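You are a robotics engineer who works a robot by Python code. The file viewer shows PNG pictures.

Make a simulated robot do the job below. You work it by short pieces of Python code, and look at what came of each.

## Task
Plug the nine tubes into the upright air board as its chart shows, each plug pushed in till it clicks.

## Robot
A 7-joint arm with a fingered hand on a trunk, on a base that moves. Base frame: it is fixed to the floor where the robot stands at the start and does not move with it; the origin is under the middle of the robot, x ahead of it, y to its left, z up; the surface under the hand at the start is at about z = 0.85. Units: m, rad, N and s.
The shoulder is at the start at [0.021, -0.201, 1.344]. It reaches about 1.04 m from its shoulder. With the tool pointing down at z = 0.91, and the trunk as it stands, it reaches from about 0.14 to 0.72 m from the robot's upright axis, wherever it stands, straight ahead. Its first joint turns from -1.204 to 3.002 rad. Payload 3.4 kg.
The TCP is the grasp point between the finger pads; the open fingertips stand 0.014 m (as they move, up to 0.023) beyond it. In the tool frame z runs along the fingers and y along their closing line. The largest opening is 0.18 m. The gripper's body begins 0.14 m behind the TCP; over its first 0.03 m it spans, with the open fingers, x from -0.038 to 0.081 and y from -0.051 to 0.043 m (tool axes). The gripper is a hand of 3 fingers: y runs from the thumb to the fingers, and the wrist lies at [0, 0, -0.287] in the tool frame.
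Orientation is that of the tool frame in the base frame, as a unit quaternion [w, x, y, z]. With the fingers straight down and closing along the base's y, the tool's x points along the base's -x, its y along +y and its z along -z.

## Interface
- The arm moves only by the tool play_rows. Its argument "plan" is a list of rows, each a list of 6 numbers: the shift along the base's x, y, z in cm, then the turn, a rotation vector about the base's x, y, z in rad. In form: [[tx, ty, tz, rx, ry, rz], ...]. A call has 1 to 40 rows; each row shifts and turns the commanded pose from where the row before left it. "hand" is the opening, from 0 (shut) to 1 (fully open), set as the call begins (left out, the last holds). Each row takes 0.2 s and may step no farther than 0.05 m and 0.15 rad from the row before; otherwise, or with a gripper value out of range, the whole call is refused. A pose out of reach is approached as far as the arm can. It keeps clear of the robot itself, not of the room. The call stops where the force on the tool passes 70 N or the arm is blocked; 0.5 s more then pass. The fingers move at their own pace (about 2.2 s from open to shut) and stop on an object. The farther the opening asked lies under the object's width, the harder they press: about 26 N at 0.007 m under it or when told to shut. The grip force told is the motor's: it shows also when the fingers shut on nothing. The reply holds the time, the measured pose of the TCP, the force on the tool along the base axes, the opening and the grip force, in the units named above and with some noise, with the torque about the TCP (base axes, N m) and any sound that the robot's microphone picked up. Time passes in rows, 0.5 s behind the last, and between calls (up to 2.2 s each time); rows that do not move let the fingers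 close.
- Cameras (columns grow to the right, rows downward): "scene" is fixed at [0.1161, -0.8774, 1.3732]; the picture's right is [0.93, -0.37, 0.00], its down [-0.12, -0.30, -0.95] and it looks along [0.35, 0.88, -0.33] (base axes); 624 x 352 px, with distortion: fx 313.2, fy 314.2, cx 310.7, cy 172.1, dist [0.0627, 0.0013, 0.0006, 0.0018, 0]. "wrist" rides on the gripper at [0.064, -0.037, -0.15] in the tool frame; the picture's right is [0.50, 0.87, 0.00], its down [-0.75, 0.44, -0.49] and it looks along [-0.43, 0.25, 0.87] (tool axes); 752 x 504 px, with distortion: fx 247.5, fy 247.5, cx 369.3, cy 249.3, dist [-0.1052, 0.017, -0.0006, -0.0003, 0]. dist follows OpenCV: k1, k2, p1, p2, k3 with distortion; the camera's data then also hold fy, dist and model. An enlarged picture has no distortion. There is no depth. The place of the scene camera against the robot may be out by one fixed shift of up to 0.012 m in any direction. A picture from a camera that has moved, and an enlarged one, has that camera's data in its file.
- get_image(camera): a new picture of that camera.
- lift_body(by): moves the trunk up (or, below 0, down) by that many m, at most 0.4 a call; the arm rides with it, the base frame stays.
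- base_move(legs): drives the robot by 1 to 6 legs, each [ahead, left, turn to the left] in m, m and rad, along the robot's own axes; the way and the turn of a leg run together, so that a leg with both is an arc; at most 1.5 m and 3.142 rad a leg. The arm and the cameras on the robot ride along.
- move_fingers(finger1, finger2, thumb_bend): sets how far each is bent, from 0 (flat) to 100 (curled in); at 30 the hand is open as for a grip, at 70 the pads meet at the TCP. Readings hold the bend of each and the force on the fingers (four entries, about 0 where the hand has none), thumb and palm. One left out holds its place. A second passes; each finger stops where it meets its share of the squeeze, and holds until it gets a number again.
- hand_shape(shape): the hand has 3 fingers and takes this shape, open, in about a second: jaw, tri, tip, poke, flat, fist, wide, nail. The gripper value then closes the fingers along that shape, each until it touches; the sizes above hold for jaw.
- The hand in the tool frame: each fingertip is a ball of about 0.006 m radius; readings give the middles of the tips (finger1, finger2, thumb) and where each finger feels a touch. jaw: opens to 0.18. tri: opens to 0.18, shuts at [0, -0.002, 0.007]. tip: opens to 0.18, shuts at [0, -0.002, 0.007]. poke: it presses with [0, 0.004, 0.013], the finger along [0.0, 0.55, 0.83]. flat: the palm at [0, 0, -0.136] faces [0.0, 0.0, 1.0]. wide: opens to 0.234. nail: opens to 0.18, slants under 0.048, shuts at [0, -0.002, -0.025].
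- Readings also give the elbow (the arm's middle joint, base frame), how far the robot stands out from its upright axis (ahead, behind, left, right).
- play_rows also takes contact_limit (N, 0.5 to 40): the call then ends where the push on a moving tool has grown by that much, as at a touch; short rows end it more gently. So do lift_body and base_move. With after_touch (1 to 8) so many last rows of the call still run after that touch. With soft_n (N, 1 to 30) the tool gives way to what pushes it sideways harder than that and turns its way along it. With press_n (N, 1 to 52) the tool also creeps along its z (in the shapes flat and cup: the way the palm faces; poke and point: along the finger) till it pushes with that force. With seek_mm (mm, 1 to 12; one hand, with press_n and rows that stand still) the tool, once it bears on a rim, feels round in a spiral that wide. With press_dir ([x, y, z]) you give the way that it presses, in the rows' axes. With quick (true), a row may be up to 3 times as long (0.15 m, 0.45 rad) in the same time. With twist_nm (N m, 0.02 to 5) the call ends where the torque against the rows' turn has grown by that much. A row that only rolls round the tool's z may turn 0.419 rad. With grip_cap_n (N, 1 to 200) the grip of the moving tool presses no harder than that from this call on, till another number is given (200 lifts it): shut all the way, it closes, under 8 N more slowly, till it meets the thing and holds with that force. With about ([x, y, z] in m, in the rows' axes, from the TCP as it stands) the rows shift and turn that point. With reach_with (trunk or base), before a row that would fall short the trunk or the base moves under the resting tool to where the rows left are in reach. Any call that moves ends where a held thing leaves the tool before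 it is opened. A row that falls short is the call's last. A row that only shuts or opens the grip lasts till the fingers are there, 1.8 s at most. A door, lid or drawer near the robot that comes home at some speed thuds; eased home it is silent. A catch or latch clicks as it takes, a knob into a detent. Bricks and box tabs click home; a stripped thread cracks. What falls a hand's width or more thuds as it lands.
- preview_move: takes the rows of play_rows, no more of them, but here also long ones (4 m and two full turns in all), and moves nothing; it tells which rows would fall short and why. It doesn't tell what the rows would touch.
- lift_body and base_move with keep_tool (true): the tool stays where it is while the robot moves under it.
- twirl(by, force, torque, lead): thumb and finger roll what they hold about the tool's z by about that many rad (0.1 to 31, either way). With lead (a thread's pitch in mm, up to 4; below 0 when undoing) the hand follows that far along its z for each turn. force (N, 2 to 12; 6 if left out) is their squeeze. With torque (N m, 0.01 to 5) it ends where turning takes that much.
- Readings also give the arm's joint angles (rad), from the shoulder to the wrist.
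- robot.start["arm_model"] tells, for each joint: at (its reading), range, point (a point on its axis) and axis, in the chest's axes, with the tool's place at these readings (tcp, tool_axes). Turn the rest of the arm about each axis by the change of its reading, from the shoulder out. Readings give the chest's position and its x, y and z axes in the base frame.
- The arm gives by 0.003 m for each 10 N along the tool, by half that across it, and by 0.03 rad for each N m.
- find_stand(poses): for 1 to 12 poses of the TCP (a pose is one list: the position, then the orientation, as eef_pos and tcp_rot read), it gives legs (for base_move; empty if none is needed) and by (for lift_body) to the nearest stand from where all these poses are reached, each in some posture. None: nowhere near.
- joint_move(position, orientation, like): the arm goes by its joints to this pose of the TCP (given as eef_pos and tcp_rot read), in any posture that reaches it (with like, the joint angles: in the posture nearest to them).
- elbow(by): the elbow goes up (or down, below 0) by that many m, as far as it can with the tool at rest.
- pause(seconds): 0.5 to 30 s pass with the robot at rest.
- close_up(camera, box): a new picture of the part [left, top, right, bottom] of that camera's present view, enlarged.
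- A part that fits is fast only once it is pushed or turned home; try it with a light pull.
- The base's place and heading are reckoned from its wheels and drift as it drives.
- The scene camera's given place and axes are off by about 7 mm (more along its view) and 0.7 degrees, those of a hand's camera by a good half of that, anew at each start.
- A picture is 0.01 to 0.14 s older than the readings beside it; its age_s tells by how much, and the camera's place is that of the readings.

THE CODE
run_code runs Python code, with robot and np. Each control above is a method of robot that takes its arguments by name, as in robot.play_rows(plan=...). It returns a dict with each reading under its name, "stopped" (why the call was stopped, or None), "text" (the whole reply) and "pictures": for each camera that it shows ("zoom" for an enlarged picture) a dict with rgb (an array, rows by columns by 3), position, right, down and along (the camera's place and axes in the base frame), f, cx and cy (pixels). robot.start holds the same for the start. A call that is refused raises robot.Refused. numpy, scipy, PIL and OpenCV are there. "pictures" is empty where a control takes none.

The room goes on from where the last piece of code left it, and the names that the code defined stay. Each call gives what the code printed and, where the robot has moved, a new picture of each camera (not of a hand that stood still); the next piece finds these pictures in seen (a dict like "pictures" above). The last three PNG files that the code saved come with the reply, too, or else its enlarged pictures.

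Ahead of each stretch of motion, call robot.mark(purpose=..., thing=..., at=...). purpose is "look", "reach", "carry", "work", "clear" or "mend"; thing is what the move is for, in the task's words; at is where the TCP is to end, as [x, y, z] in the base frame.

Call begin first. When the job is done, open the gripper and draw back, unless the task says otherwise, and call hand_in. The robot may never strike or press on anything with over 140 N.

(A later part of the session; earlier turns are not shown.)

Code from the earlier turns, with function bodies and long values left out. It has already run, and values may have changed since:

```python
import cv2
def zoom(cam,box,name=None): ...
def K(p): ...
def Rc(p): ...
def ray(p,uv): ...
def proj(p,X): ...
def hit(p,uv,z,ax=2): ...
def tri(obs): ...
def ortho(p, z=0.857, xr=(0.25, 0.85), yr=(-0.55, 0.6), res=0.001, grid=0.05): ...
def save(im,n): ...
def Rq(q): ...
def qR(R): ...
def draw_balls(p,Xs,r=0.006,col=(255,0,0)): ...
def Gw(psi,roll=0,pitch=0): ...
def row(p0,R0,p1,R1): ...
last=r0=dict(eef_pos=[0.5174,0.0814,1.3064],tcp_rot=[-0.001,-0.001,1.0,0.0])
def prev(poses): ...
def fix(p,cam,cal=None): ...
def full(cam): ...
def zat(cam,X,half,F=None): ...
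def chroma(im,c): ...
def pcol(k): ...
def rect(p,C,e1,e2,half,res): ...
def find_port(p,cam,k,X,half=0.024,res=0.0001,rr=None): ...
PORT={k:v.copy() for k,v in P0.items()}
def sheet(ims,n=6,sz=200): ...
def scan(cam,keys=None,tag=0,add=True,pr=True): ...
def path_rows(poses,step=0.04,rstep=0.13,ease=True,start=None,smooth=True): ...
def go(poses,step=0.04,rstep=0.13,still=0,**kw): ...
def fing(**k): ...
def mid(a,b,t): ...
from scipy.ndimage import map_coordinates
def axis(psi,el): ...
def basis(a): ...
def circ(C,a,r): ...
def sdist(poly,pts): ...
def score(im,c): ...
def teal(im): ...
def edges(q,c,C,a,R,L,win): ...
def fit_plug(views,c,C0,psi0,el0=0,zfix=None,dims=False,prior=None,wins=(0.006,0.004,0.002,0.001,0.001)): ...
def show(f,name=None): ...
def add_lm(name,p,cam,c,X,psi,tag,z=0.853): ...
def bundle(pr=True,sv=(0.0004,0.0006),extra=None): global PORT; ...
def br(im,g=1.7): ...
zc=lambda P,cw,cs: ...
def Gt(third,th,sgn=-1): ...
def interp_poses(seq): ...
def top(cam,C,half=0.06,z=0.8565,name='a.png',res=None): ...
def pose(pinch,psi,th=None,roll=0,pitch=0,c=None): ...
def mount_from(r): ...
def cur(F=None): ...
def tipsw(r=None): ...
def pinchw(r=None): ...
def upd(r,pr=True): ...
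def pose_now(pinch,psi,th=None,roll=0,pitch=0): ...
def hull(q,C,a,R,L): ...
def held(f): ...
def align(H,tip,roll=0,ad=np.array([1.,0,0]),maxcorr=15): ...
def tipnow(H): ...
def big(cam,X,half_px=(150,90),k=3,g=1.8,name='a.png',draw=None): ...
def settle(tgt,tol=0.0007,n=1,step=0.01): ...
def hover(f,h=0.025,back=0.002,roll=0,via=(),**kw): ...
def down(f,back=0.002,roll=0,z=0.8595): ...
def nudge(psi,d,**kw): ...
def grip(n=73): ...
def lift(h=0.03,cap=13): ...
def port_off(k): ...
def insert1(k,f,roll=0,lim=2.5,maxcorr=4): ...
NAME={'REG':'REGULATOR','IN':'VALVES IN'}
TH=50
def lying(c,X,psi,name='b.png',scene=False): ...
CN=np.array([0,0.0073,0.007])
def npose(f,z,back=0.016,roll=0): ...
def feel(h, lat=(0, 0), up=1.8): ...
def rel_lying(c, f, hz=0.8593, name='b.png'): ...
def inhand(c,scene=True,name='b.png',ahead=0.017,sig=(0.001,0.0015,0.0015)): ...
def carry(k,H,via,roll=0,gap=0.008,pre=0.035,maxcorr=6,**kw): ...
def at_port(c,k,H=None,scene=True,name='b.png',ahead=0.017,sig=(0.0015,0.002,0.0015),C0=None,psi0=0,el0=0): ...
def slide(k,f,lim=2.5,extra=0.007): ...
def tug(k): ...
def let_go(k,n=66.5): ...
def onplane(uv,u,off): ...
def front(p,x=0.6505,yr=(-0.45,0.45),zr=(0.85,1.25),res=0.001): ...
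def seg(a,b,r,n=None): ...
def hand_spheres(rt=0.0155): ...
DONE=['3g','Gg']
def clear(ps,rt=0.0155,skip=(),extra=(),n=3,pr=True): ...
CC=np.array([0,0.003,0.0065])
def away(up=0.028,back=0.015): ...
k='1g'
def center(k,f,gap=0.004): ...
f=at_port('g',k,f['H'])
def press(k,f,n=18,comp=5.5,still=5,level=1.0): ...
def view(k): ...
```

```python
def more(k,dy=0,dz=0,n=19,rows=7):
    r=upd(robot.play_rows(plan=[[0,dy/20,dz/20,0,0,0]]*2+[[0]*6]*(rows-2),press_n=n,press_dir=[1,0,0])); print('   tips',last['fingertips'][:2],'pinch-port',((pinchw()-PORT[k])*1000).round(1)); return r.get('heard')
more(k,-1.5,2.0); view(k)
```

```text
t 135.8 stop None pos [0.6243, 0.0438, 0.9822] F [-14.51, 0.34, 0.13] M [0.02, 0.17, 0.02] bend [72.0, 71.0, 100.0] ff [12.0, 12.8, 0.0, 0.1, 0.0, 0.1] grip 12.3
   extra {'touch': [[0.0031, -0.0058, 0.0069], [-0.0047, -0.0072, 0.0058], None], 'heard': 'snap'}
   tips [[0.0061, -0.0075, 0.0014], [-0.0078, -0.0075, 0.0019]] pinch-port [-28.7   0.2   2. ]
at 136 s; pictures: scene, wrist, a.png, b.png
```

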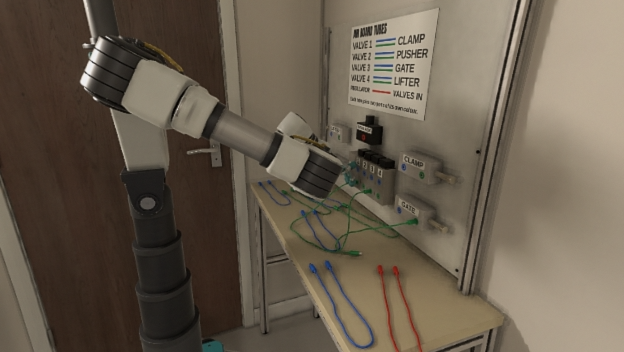

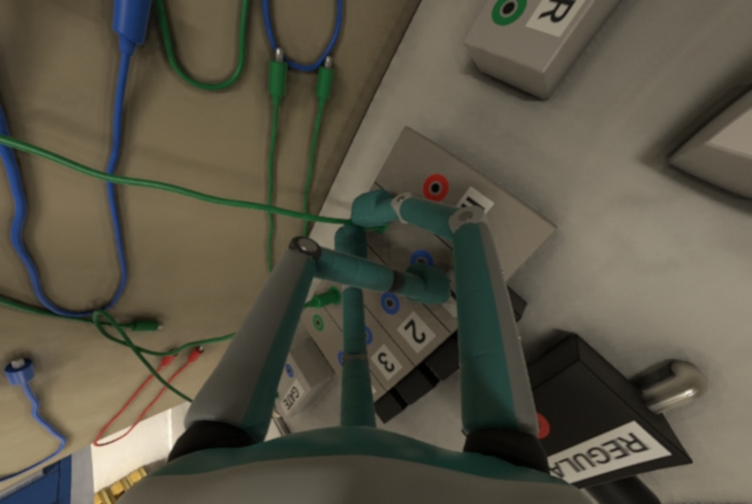

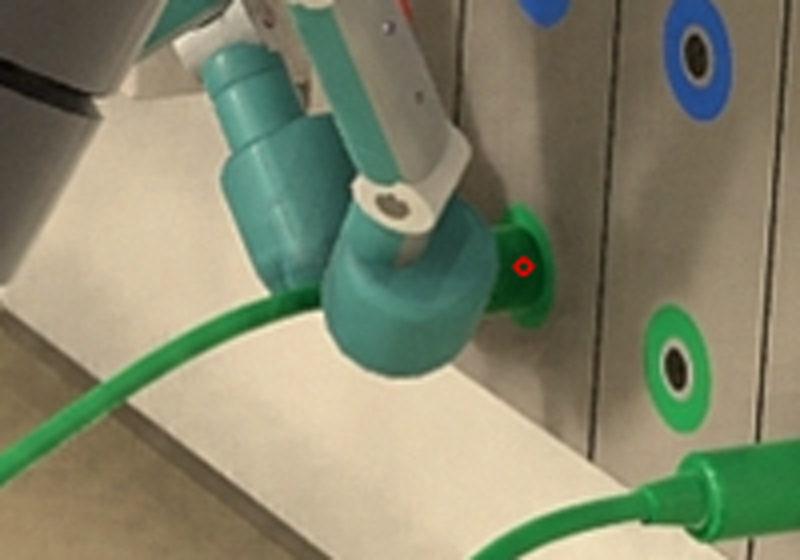

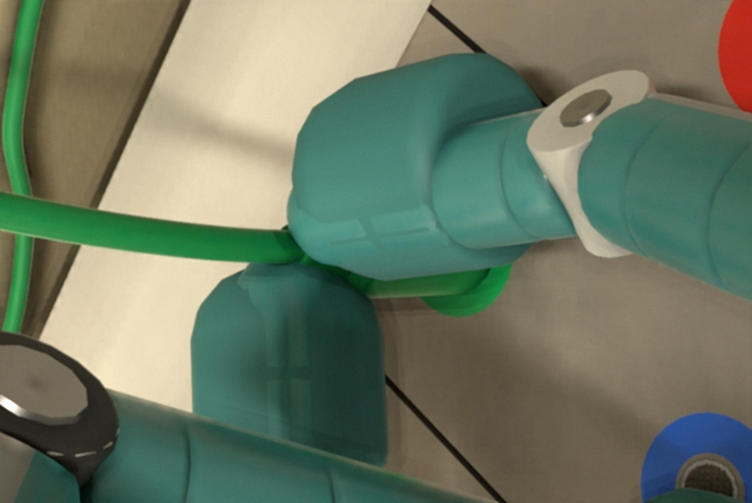

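```python
def tug(k):
    rows=[[-0.4,0,-0.17,0,0,0]]*3+[[0]*6]*3
    upd(robot.play_rows(plan=rows,press_n=2.5,press_dir=[-1,0,0])); print('   tips',last['fingertips'][:2],'pinch-port',((pinchw()-PORT[k])*1000).round(1))
tug(k); let_go(k); DONE.append(k)
big('scene',PORT[k]-[0.02,0,0],(100,70),4,draw=[PORT[k]]);
top('scene',[0.52,-0.17],0.07,name='b.png')
save(br(zoom('scene',[280,180,440,290])['rgb'],1.4),'c.png')
```

```text
t 137.4 stop stopped in row 6: the held thing left the tool; the commanded pose is now the measured one pos [0.606, 0.0422, 0.9784] F [1.0, 0.69, 1.91] M [-0.01, 0.0, 0.0] bend [71.0, 71.0, 100.0] ff [0.0, 0.0, 0.1, 0.0, 0.1, 0.0] grip 0.0
   extra {'stopped in row 6': 'the held thing left the tool; the commanded pose is now the measured one'}
   tips [[0.0034, 0.0025, 0.0047], [-0.0049, 0.002, 0.0046]] pinch-port [-40.9  -1.3   3.7]
t 138.3 stop None pos [0.6059, 0.0423, 0.9783] F [-0.11, -0.05, -0.04] M [0.03, -0.03, 0.0] bend [66.0, 66.0, 100.0] ff [0.0, 0.0, 0.1, 0.0, 0.0, 0.0] grip 0.0
at 138 s; pictures: scene, wrist, a.png, b.png, c.png
```

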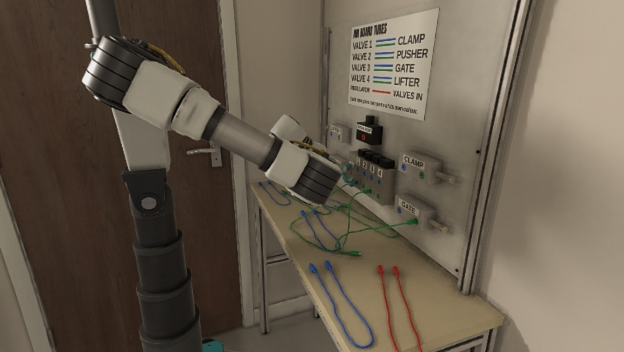

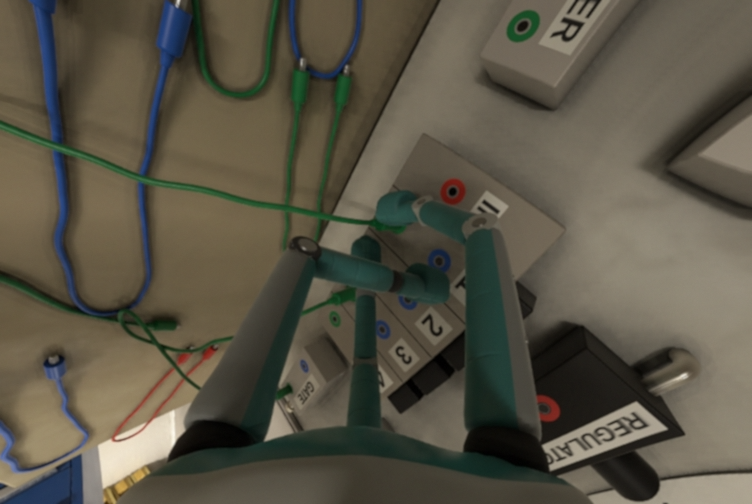

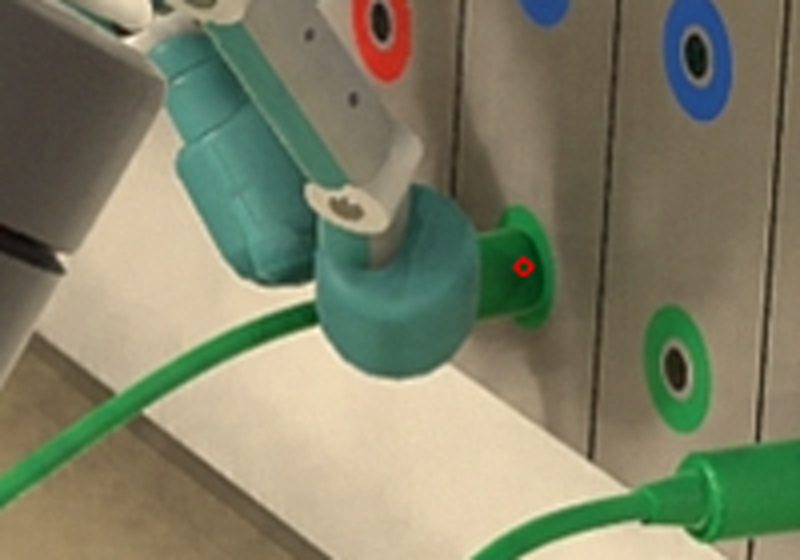

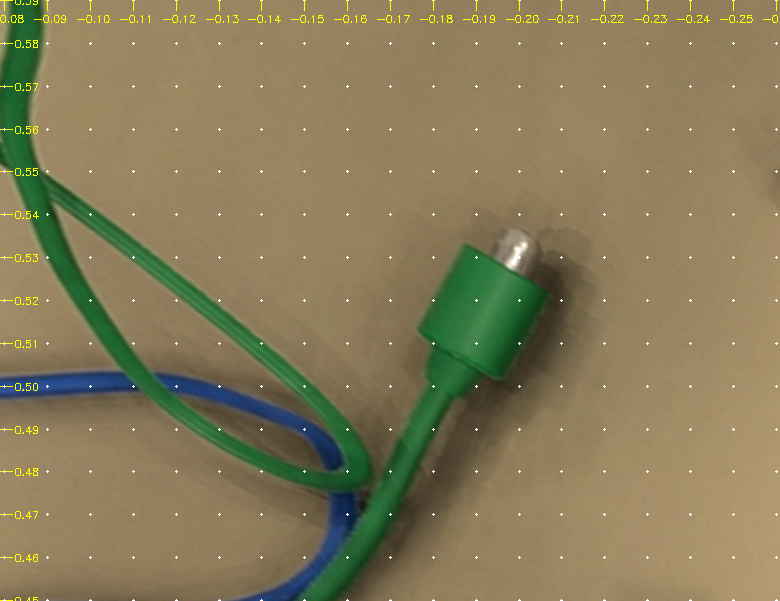

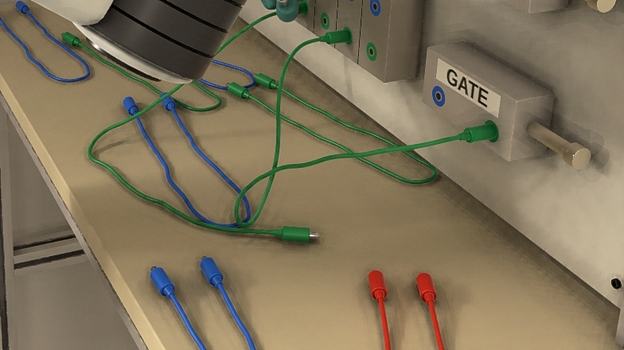

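```python
ZS=zoom('scene',[310,200,420,265]); ZW=zoom('wrist',[60,270,310,430])
save(br(ZS['rgb'],1.4),'a.png'); save(br(ZW['rgb'],1.4),'b.png')
def mask_pts(p,c,th=0.09):
    from scipy.ndimage import distance_transform_edt, maximum_filter
    m=score(cv2.GaussianBlur(p['rgb'],(0,0),1),c)>th; m&=~teal(p['rgb']); d=distance_transform_edt(m); return m,d
def cloud(pa,pb,c,zmin=0.850,box=((0.3,0.66),(-0.5,0.5),(0.85,1.2)),stride=6):
    from scipy.ndimage import maximum_filter
    ma,da=mask_pts(pa,c); mb,db=mask_pts(pb,c)
    ys,xs=np.where((da>=1.5)&(da>=maximum_filter(da,3)-0.3)); out=[]; H,W=mb.shape
    for x,y in list(zip(xs,ys))[::stride]:
        o,v=ray(pa,(x,y)); t=np.arange(0.05,1.5,0.001); X=o+t[:,None]*v
        ok=np.all([(X[:,i]>box[i][0])&(X[:,i]<box[i][1]) for i in range(3)],0); X=X[ok]
        if not len(X): continue
        uv=proj(pb,X); ok=(uv[:,0]>0)&(uv[:,0]<W-1)&(uv[:,1]>0)&(uv[:,1]<H-1); X=X[ok];uv=uv[ok]
        if len(X)<3: continue
        s_=map_coordinates(db,[uv[:,1],uv[:,0]],order=1)
        for i in np.where((s_[1:-1]>=s_[:-2])&(s_[1:-1]>s_[2:])&(s_[1:-1]>1))[0]: out.append(X[i+1])
    return np.array(out)
import matplotlib; matplotlib.use('Agg')
```

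```text
Traceback (most recent call last):
  File "code84", line 20, in <module>
    import matplotlib; matplotlib.use('Agg')
    ^^^^^^^^^^^^^^^^^
ModuleNotFoundError: No module named 'matplotlib'
at 138 s; pictures: a.png, b.png
```

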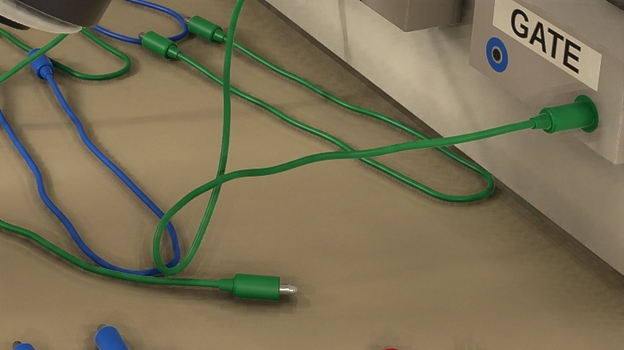

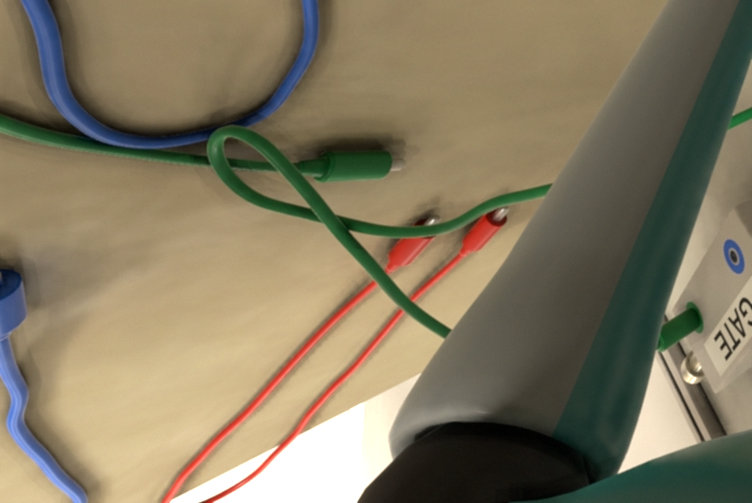

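```python
A=fix(ZS,'scene');B=fix(ZW,'wrist')
for uv in [(168,272),(157,250),(170,213),(220,180),(300,162),(380,151),(460,139),(190,255),(212,205),(225,150)]:
    o,v=ray(A,uv); t=np.arange(0.6,1.2,0.001); X=o+t[:,None]*v; X=X[(X[:,2]>0.85)&(X[:,2]<1.0)]
    mb,db=mask_pts(B,'g'); q=proj(B,X); s_=map_coordinates(db,[q[:,1],q[:,0]],order=1)
    print(uv,[(X[i+1].round(3).tolist(),q[i+1].round().tolist()) for i in np.where((s_[1:-1]>=s_[:-2])&(s_[1:-1]>s_[2:])&(s_[1:-1]>2))[0]])
f=lying('g',[0.517,-0.192],-22,scene=True)
```

```text
(168, 272) [([0.479, -0.163, 0.857], [218.0, 160.0]), ([0.483, -0.155, 0.851], [231.0, 131.0])]
(157, 250) [([0.477, -0.152, 0.864], [213.0, 159.0]), ([0.48, -0.148, 0.861], [220.0, 143.0]), ([0.481, -0.145, 0.859], [225.0, 132.0])]
(170, 213) [([0.485, -0.151, 0.885], [253.0, 197.0]), ([0.489, -0.143, 0.88], [267.0, 166.0]), ([0.491, -0.14, 0.878], [272.0, 154.0])]
(220, 180) [([0.507, -0.165, 0.908], [352.0, 244.0]), ([0.509, -0.16, 0.905], [359.0, 228.0]), ([0.519, -0.143, 0.894], [386.0, 167.0])]
(300, 162) [([0.53, -0.206, 0.936], [438.0, 328.0]), ([0.554, -0.167, 0.911], [497.0, 201.0])]
(380, 151) []
(460, 139) []
(190, 255) [([0.486, -0.173, 0.872], [256.0, 198.0]), ([0.493, -0.161, 0.863], [275.0, 156.0])]
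(212, 205) [([0.503, -0.165, 0.894], [327.0, 218.0]), ([0.511, -0.15, 0.884], [351.0, 165.0])]
(225, 150) [([0.511, -0.162, 0.924], [376.0, 272.0]), ([0.517, -0.15, 0.917], [394.0, 231.0])]
C [ 0.5172 -0.1918  0.8565] psi -28.7 el -0.0 R 6.37 L 24.00 n [110, 108] inl 88 sd [0.04 0.04 0.02] [0.3 0.1]
pinch rel to plug [-26.6 252.6 122.4]
at 138 s; pictures: b.png
```

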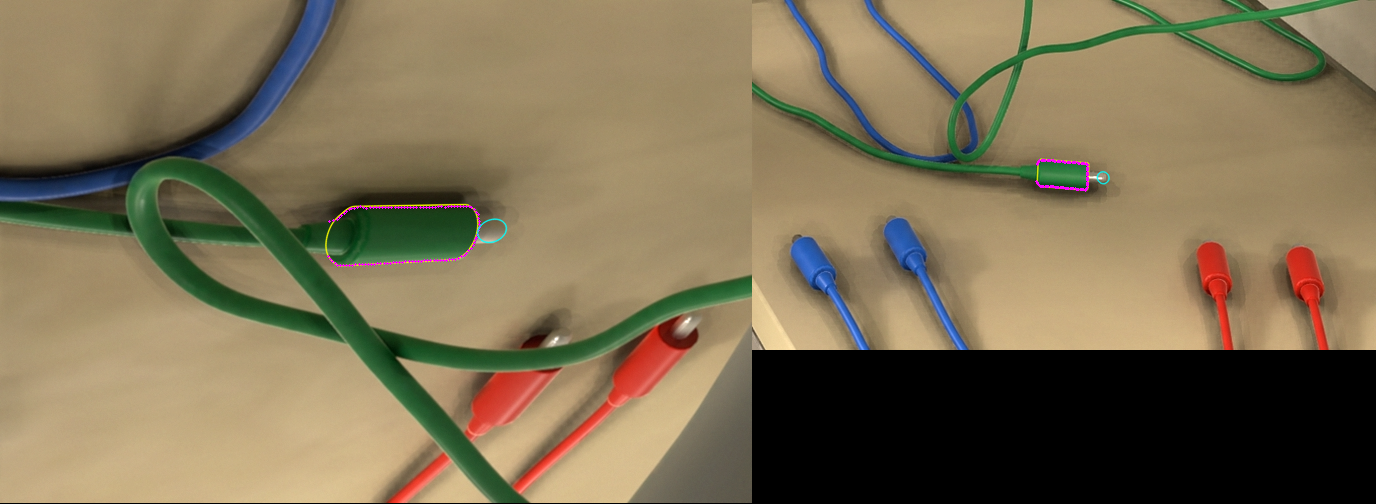

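```python
robot.mark(purpose='reach',thing='other plug of the second green tube',at=[0.50,-0.184,0.86])
psi=f['psi']; aw=away()
w1=pose([0.54,-0.10,1.02],-12); w2=pose([0.478,-0.228,0.955],psi); w3=pose([0.472,-0.222,0.885],psi,c=CN); w4=npose(f,0.876)
t=prev(aw+[w1,w2,w3,w4,npose(f,0.858)])['text']; print(t)
if 'every row' in t:
    go(aw+[w1,w2,w3,w4],still=1)
    g=lying('g',f['C'],psi,scene=False)
    save(br(zat('scene',f['C']+[-0.01,0,0.02],0.06)['rgb'],1.5),'a.png')
```

```text
every row is in reach
fingertips at the last pose, as now bent (base frame): [[0.511, -0.175, 0.857], [0.499, -0.199, 0.858], [0.5, -0.184, 0.923]]
t 141.6 stop None pos [0.4949, -0.1813, 0.8745] F [-0.3, 0.5, 0.1] M [0.0, 0.03, 0.03] bend [66.0, 66.0, 100.0] ff [0.0, 0.1, 0.0, 0.0, 0.1, 0.0] grip 0.1
   err mm [-0.9 -1.4 -1.4] deg [-0.17  0.27 -0.2 ] q [0.724, 0.693, -1.695, 2.112, -0.12, -1.812, 2.028]
C [ 0.5159 -0.1919  0.8565] psi -28.2 el 0.0 R 6.39 L 24.00 n [74] inl 48 sd [0.11 0.08 0.02] [0.3 0.1]
pinch rel to plug [-14.2  -1.3  17.7]
at 142 s; pictures: scene, wrist, b.png, a.png
```

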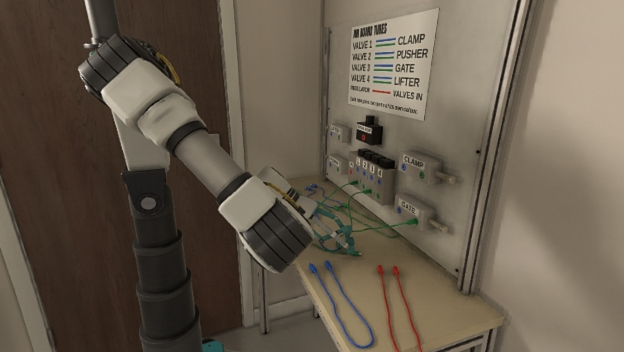

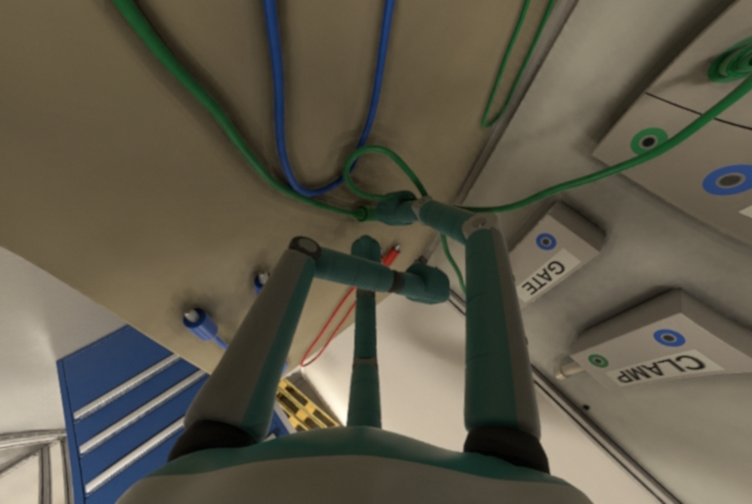

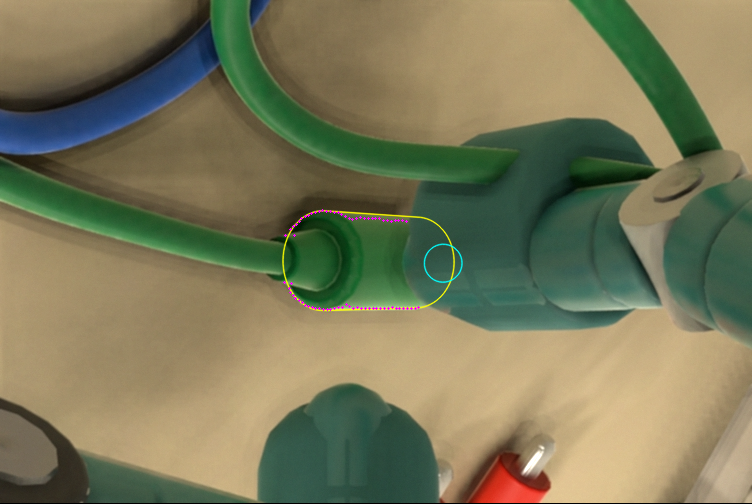

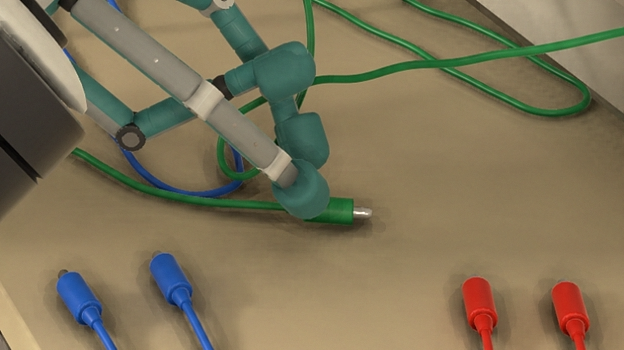

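```python
import inspect
names=['zoom','zat','full','fix','proj','ray','tri','ortho','top','big','br','save','scan','port_off','fit_plug','show','cur','tipsw','pinchw','tipnow','pose','npose','axis','mid','go','prev','upd','fing','align','held','clear','lm','lying','feel','rel_lying','nudge','grip','lift','inhand','carry','at_port','center','slide','press','more','view','tug','let_go','away']
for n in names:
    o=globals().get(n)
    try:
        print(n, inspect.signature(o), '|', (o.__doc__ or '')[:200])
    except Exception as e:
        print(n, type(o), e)
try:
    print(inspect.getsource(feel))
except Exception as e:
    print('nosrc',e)
print(CN,CC,Gw if not callable(Gw) else 'fn',TH)
print(f)
print(cur())
```

```text
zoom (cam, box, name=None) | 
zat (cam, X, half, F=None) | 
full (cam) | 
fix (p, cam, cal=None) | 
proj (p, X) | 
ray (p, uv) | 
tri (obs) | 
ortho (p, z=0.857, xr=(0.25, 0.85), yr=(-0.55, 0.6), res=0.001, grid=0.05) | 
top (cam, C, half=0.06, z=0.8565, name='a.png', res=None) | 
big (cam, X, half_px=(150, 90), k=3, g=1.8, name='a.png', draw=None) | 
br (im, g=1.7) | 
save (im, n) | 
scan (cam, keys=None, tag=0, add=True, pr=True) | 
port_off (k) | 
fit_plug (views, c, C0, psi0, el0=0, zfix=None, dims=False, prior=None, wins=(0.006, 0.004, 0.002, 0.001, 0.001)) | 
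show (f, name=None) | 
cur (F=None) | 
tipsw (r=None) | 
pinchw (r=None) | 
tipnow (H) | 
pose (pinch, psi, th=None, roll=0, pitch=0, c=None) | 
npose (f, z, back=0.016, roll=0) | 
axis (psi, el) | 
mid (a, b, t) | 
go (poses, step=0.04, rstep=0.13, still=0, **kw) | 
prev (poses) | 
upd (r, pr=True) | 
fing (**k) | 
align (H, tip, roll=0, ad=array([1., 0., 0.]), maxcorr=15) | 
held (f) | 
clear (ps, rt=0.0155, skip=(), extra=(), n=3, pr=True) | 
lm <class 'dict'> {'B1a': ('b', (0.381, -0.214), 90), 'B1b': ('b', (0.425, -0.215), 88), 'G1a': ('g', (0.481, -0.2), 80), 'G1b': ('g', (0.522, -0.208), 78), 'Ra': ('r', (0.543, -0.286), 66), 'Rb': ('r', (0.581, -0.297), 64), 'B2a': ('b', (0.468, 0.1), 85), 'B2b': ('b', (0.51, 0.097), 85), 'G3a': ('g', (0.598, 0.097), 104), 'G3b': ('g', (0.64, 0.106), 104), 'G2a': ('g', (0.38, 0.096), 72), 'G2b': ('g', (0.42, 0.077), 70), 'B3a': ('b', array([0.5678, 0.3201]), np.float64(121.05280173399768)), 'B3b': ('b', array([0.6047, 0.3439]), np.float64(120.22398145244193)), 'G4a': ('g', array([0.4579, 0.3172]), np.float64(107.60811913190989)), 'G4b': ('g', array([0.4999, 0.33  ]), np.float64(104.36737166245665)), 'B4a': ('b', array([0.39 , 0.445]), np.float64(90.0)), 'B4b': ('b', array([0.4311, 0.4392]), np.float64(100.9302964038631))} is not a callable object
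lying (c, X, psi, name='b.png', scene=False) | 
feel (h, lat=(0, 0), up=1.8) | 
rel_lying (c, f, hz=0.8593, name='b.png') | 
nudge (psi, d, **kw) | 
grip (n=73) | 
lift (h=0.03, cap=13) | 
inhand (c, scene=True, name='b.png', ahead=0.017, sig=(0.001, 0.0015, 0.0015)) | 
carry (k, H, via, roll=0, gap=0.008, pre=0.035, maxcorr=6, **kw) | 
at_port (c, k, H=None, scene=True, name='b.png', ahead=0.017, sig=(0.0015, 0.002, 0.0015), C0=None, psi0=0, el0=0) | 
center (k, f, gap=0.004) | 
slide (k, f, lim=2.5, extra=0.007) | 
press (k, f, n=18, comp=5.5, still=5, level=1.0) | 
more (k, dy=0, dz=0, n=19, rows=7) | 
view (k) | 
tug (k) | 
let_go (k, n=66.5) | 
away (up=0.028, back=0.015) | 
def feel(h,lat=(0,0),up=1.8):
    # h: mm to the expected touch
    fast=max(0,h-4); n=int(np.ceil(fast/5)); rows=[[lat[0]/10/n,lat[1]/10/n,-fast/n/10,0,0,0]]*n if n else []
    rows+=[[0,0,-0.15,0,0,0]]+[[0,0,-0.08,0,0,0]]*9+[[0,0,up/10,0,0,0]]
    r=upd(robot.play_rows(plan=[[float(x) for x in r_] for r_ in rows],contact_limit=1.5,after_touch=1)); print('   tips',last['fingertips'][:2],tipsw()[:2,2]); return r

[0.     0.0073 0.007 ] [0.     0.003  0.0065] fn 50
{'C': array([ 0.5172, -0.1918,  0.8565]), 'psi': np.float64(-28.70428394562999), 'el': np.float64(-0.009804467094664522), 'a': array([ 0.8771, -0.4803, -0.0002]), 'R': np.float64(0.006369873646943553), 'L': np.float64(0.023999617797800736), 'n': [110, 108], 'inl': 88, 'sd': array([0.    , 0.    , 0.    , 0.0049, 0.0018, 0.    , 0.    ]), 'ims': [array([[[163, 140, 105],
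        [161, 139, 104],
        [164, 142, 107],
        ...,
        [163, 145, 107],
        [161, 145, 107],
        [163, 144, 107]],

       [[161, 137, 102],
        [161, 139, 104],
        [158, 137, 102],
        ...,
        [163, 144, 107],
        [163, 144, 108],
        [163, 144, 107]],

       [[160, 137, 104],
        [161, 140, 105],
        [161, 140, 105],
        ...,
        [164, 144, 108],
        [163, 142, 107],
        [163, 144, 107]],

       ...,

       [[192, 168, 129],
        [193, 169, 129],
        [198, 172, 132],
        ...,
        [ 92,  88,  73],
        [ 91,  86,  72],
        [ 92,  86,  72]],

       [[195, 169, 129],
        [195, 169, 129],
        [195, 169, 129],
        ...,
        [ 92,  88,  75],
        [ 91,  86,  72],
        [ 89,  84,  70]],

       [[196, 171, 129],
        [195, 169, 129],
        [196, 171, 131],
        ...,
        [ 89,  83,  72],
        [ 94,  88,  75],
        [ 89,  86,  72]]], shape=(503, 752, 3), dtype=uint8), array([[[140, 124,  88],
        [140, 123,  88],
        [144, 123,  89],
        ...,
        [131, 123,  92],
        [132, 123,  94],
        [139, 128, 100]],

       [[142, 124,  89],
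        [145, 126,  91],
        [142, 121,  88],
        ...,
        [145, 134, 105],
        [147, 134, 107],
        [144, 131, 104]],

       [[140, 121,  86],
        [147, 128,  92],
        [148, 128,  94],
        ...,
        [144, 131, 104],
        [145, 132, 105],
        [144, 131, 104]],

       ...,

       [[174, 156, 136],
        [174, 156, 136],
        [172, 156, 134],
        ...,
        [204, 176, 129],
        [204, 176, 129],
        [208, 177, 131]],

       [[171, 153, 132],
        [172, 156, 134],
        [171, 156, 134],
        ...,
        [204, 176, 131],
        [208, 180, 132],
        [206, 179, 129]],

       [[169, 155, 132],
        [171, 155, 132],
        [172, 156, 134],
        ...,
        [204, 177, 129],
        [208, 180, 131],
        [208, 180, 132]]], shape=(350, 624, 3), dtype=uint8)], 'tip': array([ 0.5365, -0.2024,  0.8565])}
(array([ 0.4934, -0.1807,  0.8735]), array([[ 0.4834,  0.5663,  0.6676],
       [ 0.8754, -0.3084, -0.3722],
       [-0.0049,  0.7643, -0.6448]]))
at 142 s; pictures: none, as the robot has not moved
```

```python
W=full('wrist'); S=full('scene')
save(cv2.resize(br(W['rgb'],1.4),None,fx=1.5,fy=1.5,interpolation=cv2.INTER_CUBIC),'a.png')
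save(cv2.resize(br(S['rgb'],1.3),None,fx=2,fy=2,interpolation=cv2.INTER_CUBIC),'c.png')
f=lying('g',f['C'],f['psi'],scene=True)
print(last['text'])
```

```text
C [ 0.5165 -0.1921  0.8565] psi -28.2 el -0.0 R 6.38 L 24.00 n [71, 81] inl 84 sd [0.04 0.04 0.02] [0.3 0.1]
pinch rel to plug [-14.9  -1.4  17.7]
t: 141.6
eef_pos: [0.4949, -0.1813, 0.8745]
tcp_rot: [0.363, 0.781, 0.462, 0.214]
ft_force: [-0.3, 0.5, 0.1]
moment: [0.0, 0.03, 0.03]
finger_gap: 0.0511
grip_force: 0.1
shape: fingers
bend: [66.0, 66.0, 100.0]
finger forces: [0.0, 0.1, 0.0, 0.0, 0.1, 0.0]
fingertips: [[0.0134, 0.0076, 0.0084], [-0.0142, 0.0075, 0.0073], [0.0002, 0.054, -0.0384]]
joint angles: [0.724, 0.693, -1.695, 2.112, -0.12, -1.812, 2.028]
elbow: [0.2269, -0.4206, 1.1028]
joints allow a turn about the tool's z of: [2.094, -5.76]
trunk travel left (down, up): [-0.451, 0.092]
robot x, y, heading: [-0.0009, -0.0026, 0.002]
stands out: [0.521, 0.256, 0.239, 0.497]
chest position: [0.004, -0.0052, 1.3449]
chest axes: [[1.0, 0.0, -0.0065], [0.0, 1.0, 0.0037], [0.0065, -0.0037, 1.0]]
at 142 s; pictures: a.png, c.png, b.png
```

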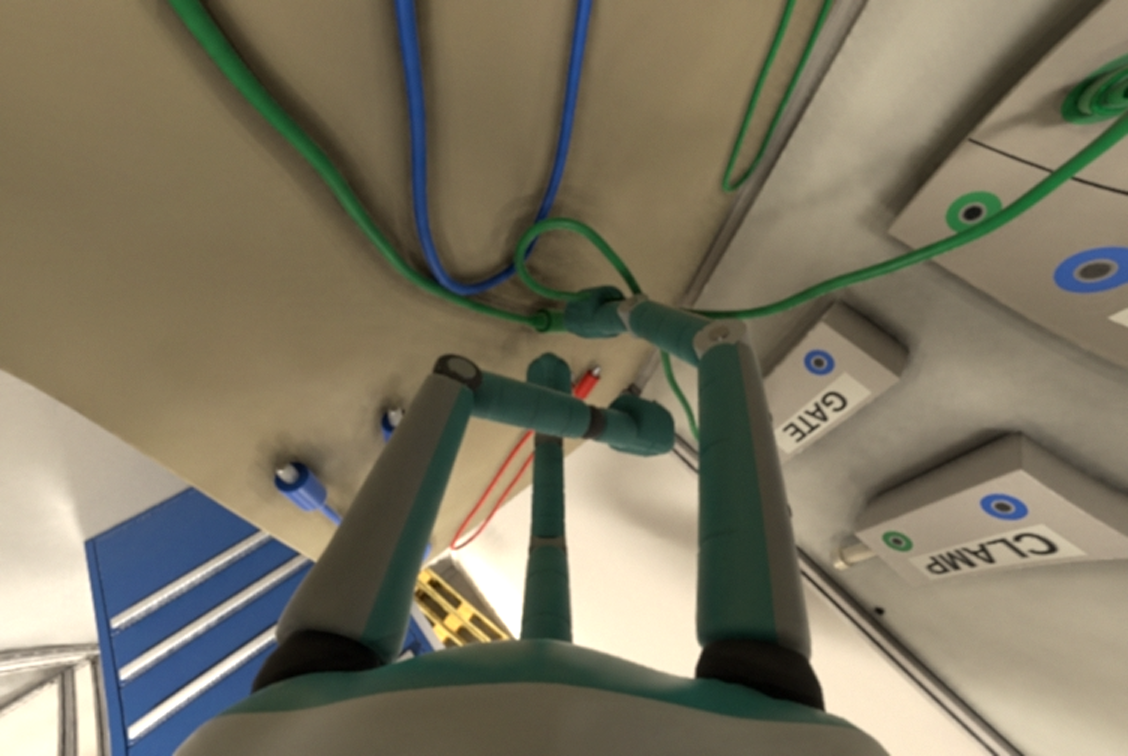

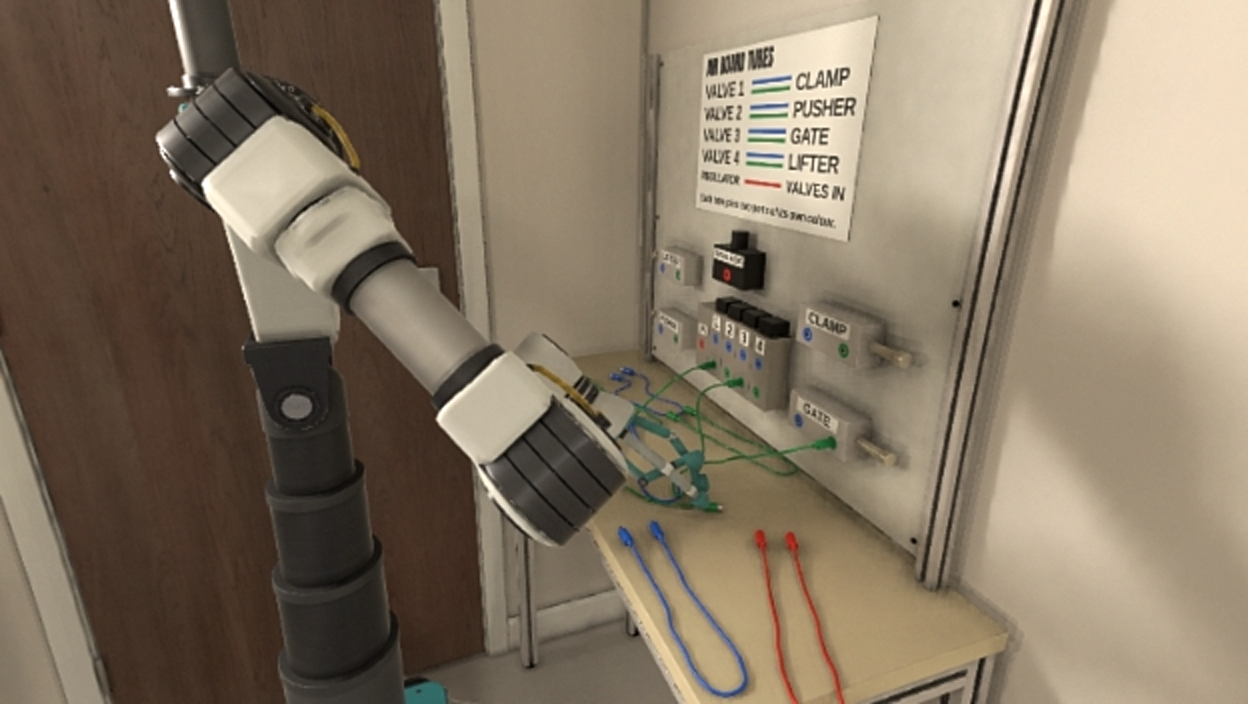

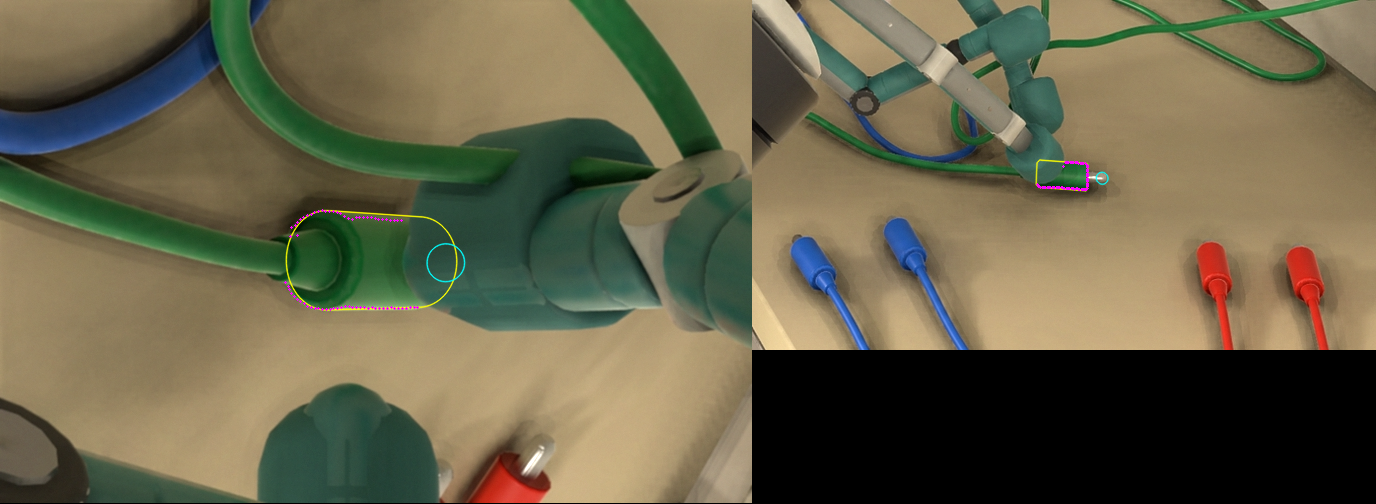

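```python
robot.mark(purpose='reach',thing='second plug of the green tube from VALVE 1',at=[0.497,-0.181,0.859])
feel(16.5,lat=(0.0,1.3))
e=rel_lying('g',f)
```

```text
t 145.3 stop None pos [0.495, -0.1796, 0.8594] F [-0.6, -0.3, 0.0] M [0.0, 0.01, 0.03] bend [66.0, 66.0, 100.0] ff [0.0, 0.0, 0.0, 0.0, 0.0, 0.1] grip 0.1
   extra {'a touch in row 12; it went on from row 14': ''}
   tips [[0.0129, 0.0083, 0.008], [-0.0141, 0.007, 0.0074]] [0.8585 0.858 ]
C [ 0.516  -0.1939  0.8556] psi -32.3 el -0.1 R 6.39 L 24.00 n [67] inl 54 sd [0.07 0.09 0.02] [0.3 0.1]
   pinch rel to plug [-16.5   1.    2.8] yaw diff 3.4
at 146 s; pictures: scene, wrist, b.png
```

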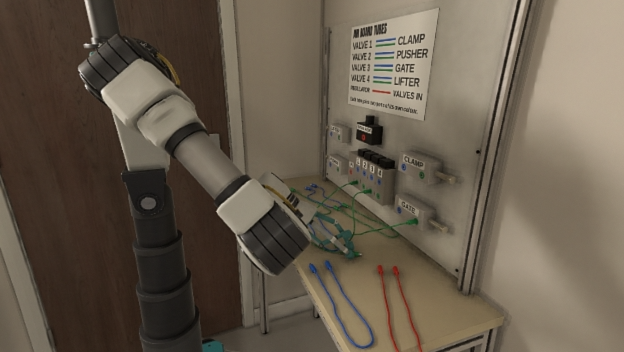

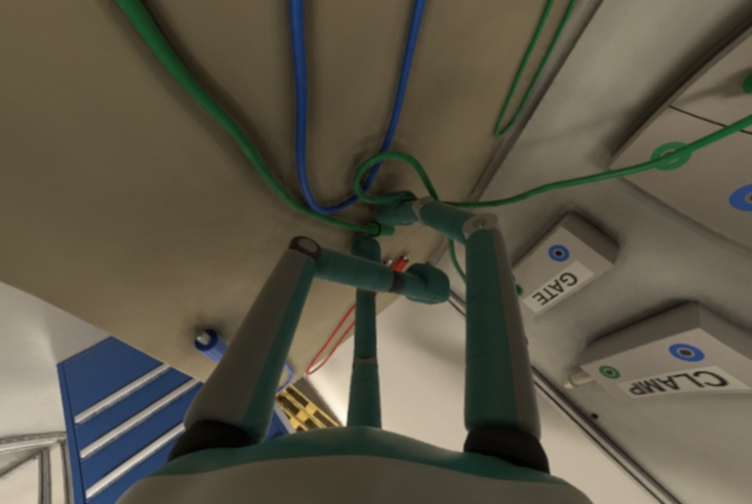

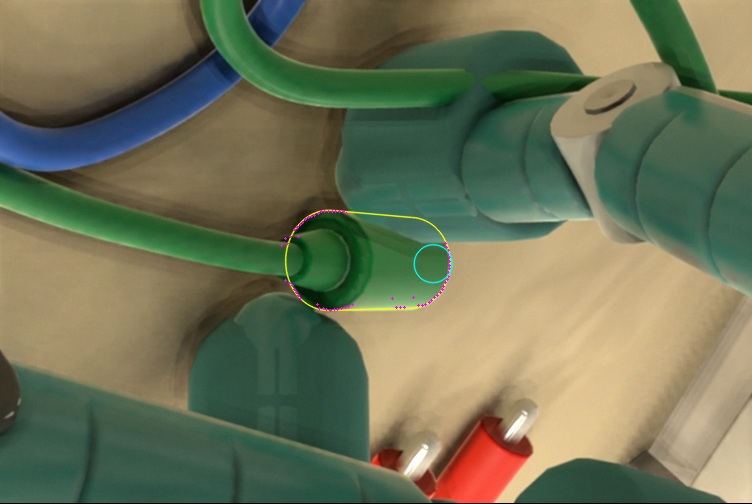

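```python
ok=grip(73)
if ok:
    robot.mark(purpose='carry',thing='green tube plug to CLAMP green port',at=[0.61,-0.272,1.104])
    rows=[[0,0,0.25,0,0,0],[-0.15,-0.1,0.5,0,0,0],[-0.5,-0.4,0.7,0,0,0],[-0.7,-0.6,0.8,0,0,0]]
    upd(robot.play_rows(plan=rows,grip_cap_n=12)); print(last['fingertips'])
    f=inhand('g',scene=True)
```

```text
t 146.4 stop None pos [0.4939, -0.1791, 0.859] F [-0.05, -0.49, 1.4] M [-0.02, -0.02, 0.01] bend [69.0, 69.0, 100.0] ff [5.9, 5.6, 0.0, 0.0, 0.0, 0.0] grip 5.6
   extra {'touch': [[0.0067, 0.0035, 0.0125], [-0.0075, 0.0044, 0.0127], None]}
   tips [[0.008, 0.003, 0.0066], [-0.0086, 0.0035, 0.0076]] [0.8571 0.8569]
t 147.7 stop None pos [0.4811, -0.19, 0.8809] F [-0.5, 0.2, -0.6] M [0.0, 0.01, -0.01] bend [69.0, 69.0, 100.0] ff [4.5, 4.4, 0.0, 0.0, 0.0, 0.0] grip 4.2
   extra {'touch': [[0.0067, 0.0046, 0.0125], [-0.0061, 0.0029, 0.0128], None]}
[[0.0087, 0.0019, 0.0065], [-0.009, 0.0023, 0.0059], [0.0002, 0.054, -0.0384]]
C [ 0.5025 -0.1987  0.8762] psi -30.3 el 2.5 R 6.39 L 24.00 n [24, 72] inl 66 sd [0.05 0.09 0.07] [0.6 0.5]
   neck rel to pinch mm [-0.9  1.3 -4. ] yaw -1.6 pitch 2.4
at 148 s; pictures: scene, wrist, b.png
```

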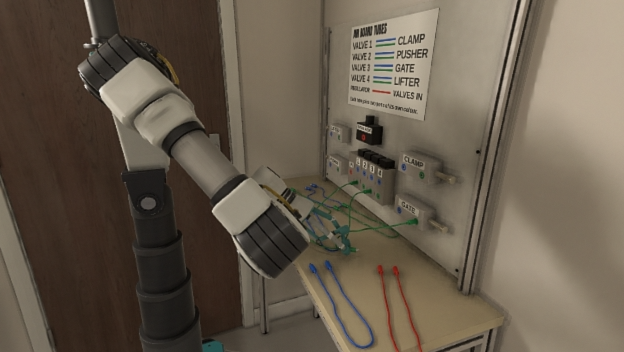

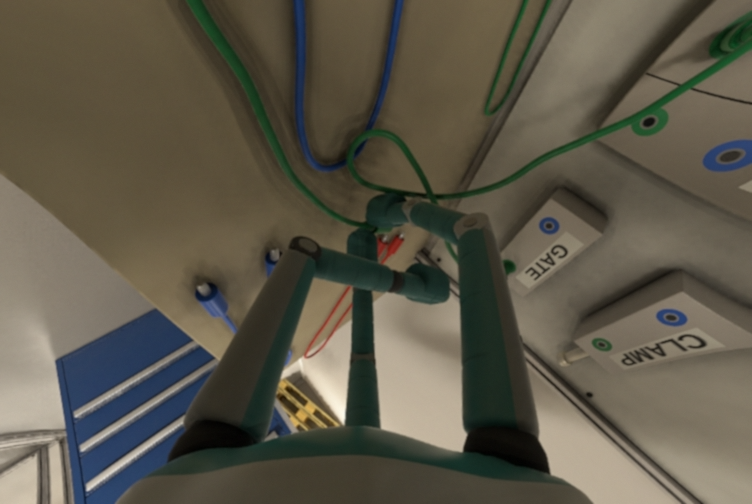

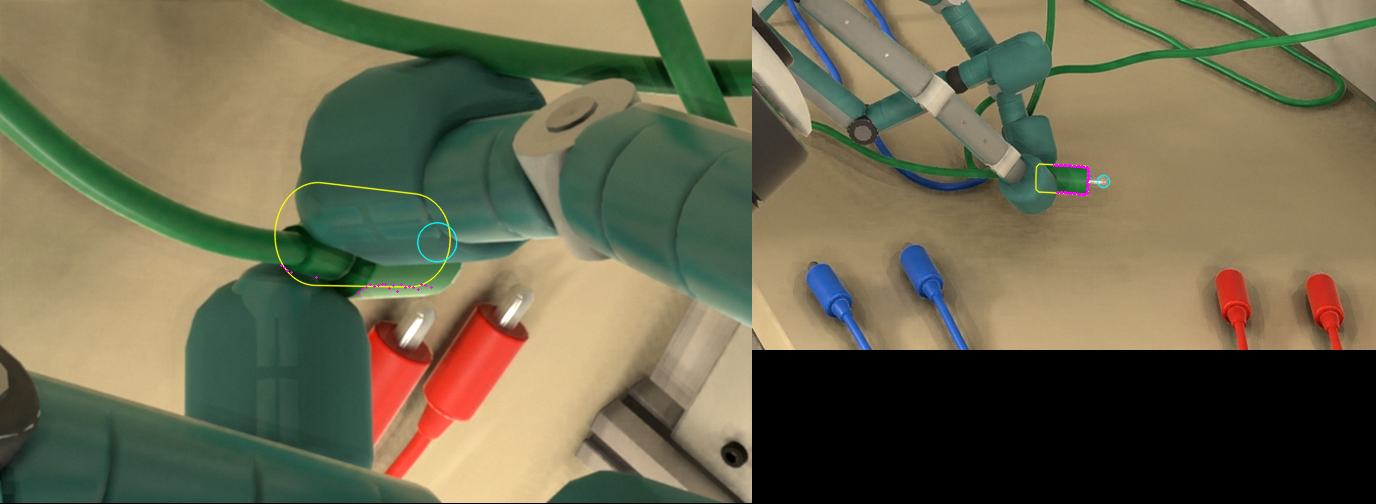

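```python
def refit(c,f,shifts=((0,-0.0015,0.001),(0,0.0015,-0.001),(0,0,0)),scene=True,wins=(0.002,0.0015,0.001,0.001),name='b.png'):
    p,R=cur(); Gm=R@Gt('th',TH); pw=pinchw()
    views=[(zat('wrist',f['C'],0.025),'wrist')]+([(zat('scene',f['C'],0.025),'scene')] if scene else [])
    best=None
    for s in shifts:
        g=fit_plug(views,c,f['C']+Gm@np.array(s),f['psi'],f['el'],wins=wins)
        print(s,g['inl'],g['n'],(Gm.T@(g['C']-g['a']*0.017-pw)*1000).round(1),round(g['psi'],1),round(g['el'],1))
        if best is None or g['inl']>best['inl']: best=g
    show(best,name); best['H']=held(best); return best
f2=refit('g',f)
print(last['text'])
```

```text
(0, -0.0015, 0.001) 68 [24, 72] [-1.   1.6 -4.3] -31.4 3.4
(0, 0.0015, -0.001) 69 [23, 72] [-1.   1.6 -4.4] -31.5 3.5
(0, 0, 0) 69 [23, 72] [-1.   1.5 -4.2] -31.3 3.1
C [ 0.5023 -0.1986  0.8761] psi -31.5 el 3.5 R 6.39 L 24.00 n [23, 72] inl 69 sd [0.05 0.09 0.07] [0.5 0.5]
t: 147.7
eef_pos: [0.4811, -0.19, 0.8809]
tcp_rot: [0.364, 0.779, 0.462, 0.217]
ft_force: [-0.5, 0.2, -0.6]
moment: [0.0, 0.01, -0.01]
finger_gap: 0.0536
grip_force: 4.2
shape: fingers
bend: [69.0, 69.0, 100.0]
finger forces: [4.5, 4.4, 0.0, 0.0, 0.0, 0.0]
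fingertips: [[0.0087, 0.0019, 0.0065], [-0.009, 0.0023, 0.0059], [0.0002, 0.054, -0.0384]]
touch: [[0.0067, 0.0046, 0.0125], [-0.0061, 0.0029, 0.0128], -]
joint angles: [0.696, 0.728, -1.686, 2.157, -0.155, -1.824, 2.021]
elbow: [0.2168, -0.4331, 1.1046]
joints allow a turn about the tool's z of: [2.094, -5.76]
trunk travel left (down, up): [-0.451, 0.091]
robot x, y, heading: [-0.0009, -0.0026, 0.002]
stands out: [0.503, 0.256, 0.239, 0.508]
chest position: [0.0038, -0.0054, 1.3449]
chest axes: [[1.0, 0.0001, -0.0063], [-0.0001, 1.0, 0.0038], [0.0063, -0.0038, 1.0]]
at 148 s; pictures: b.png
```

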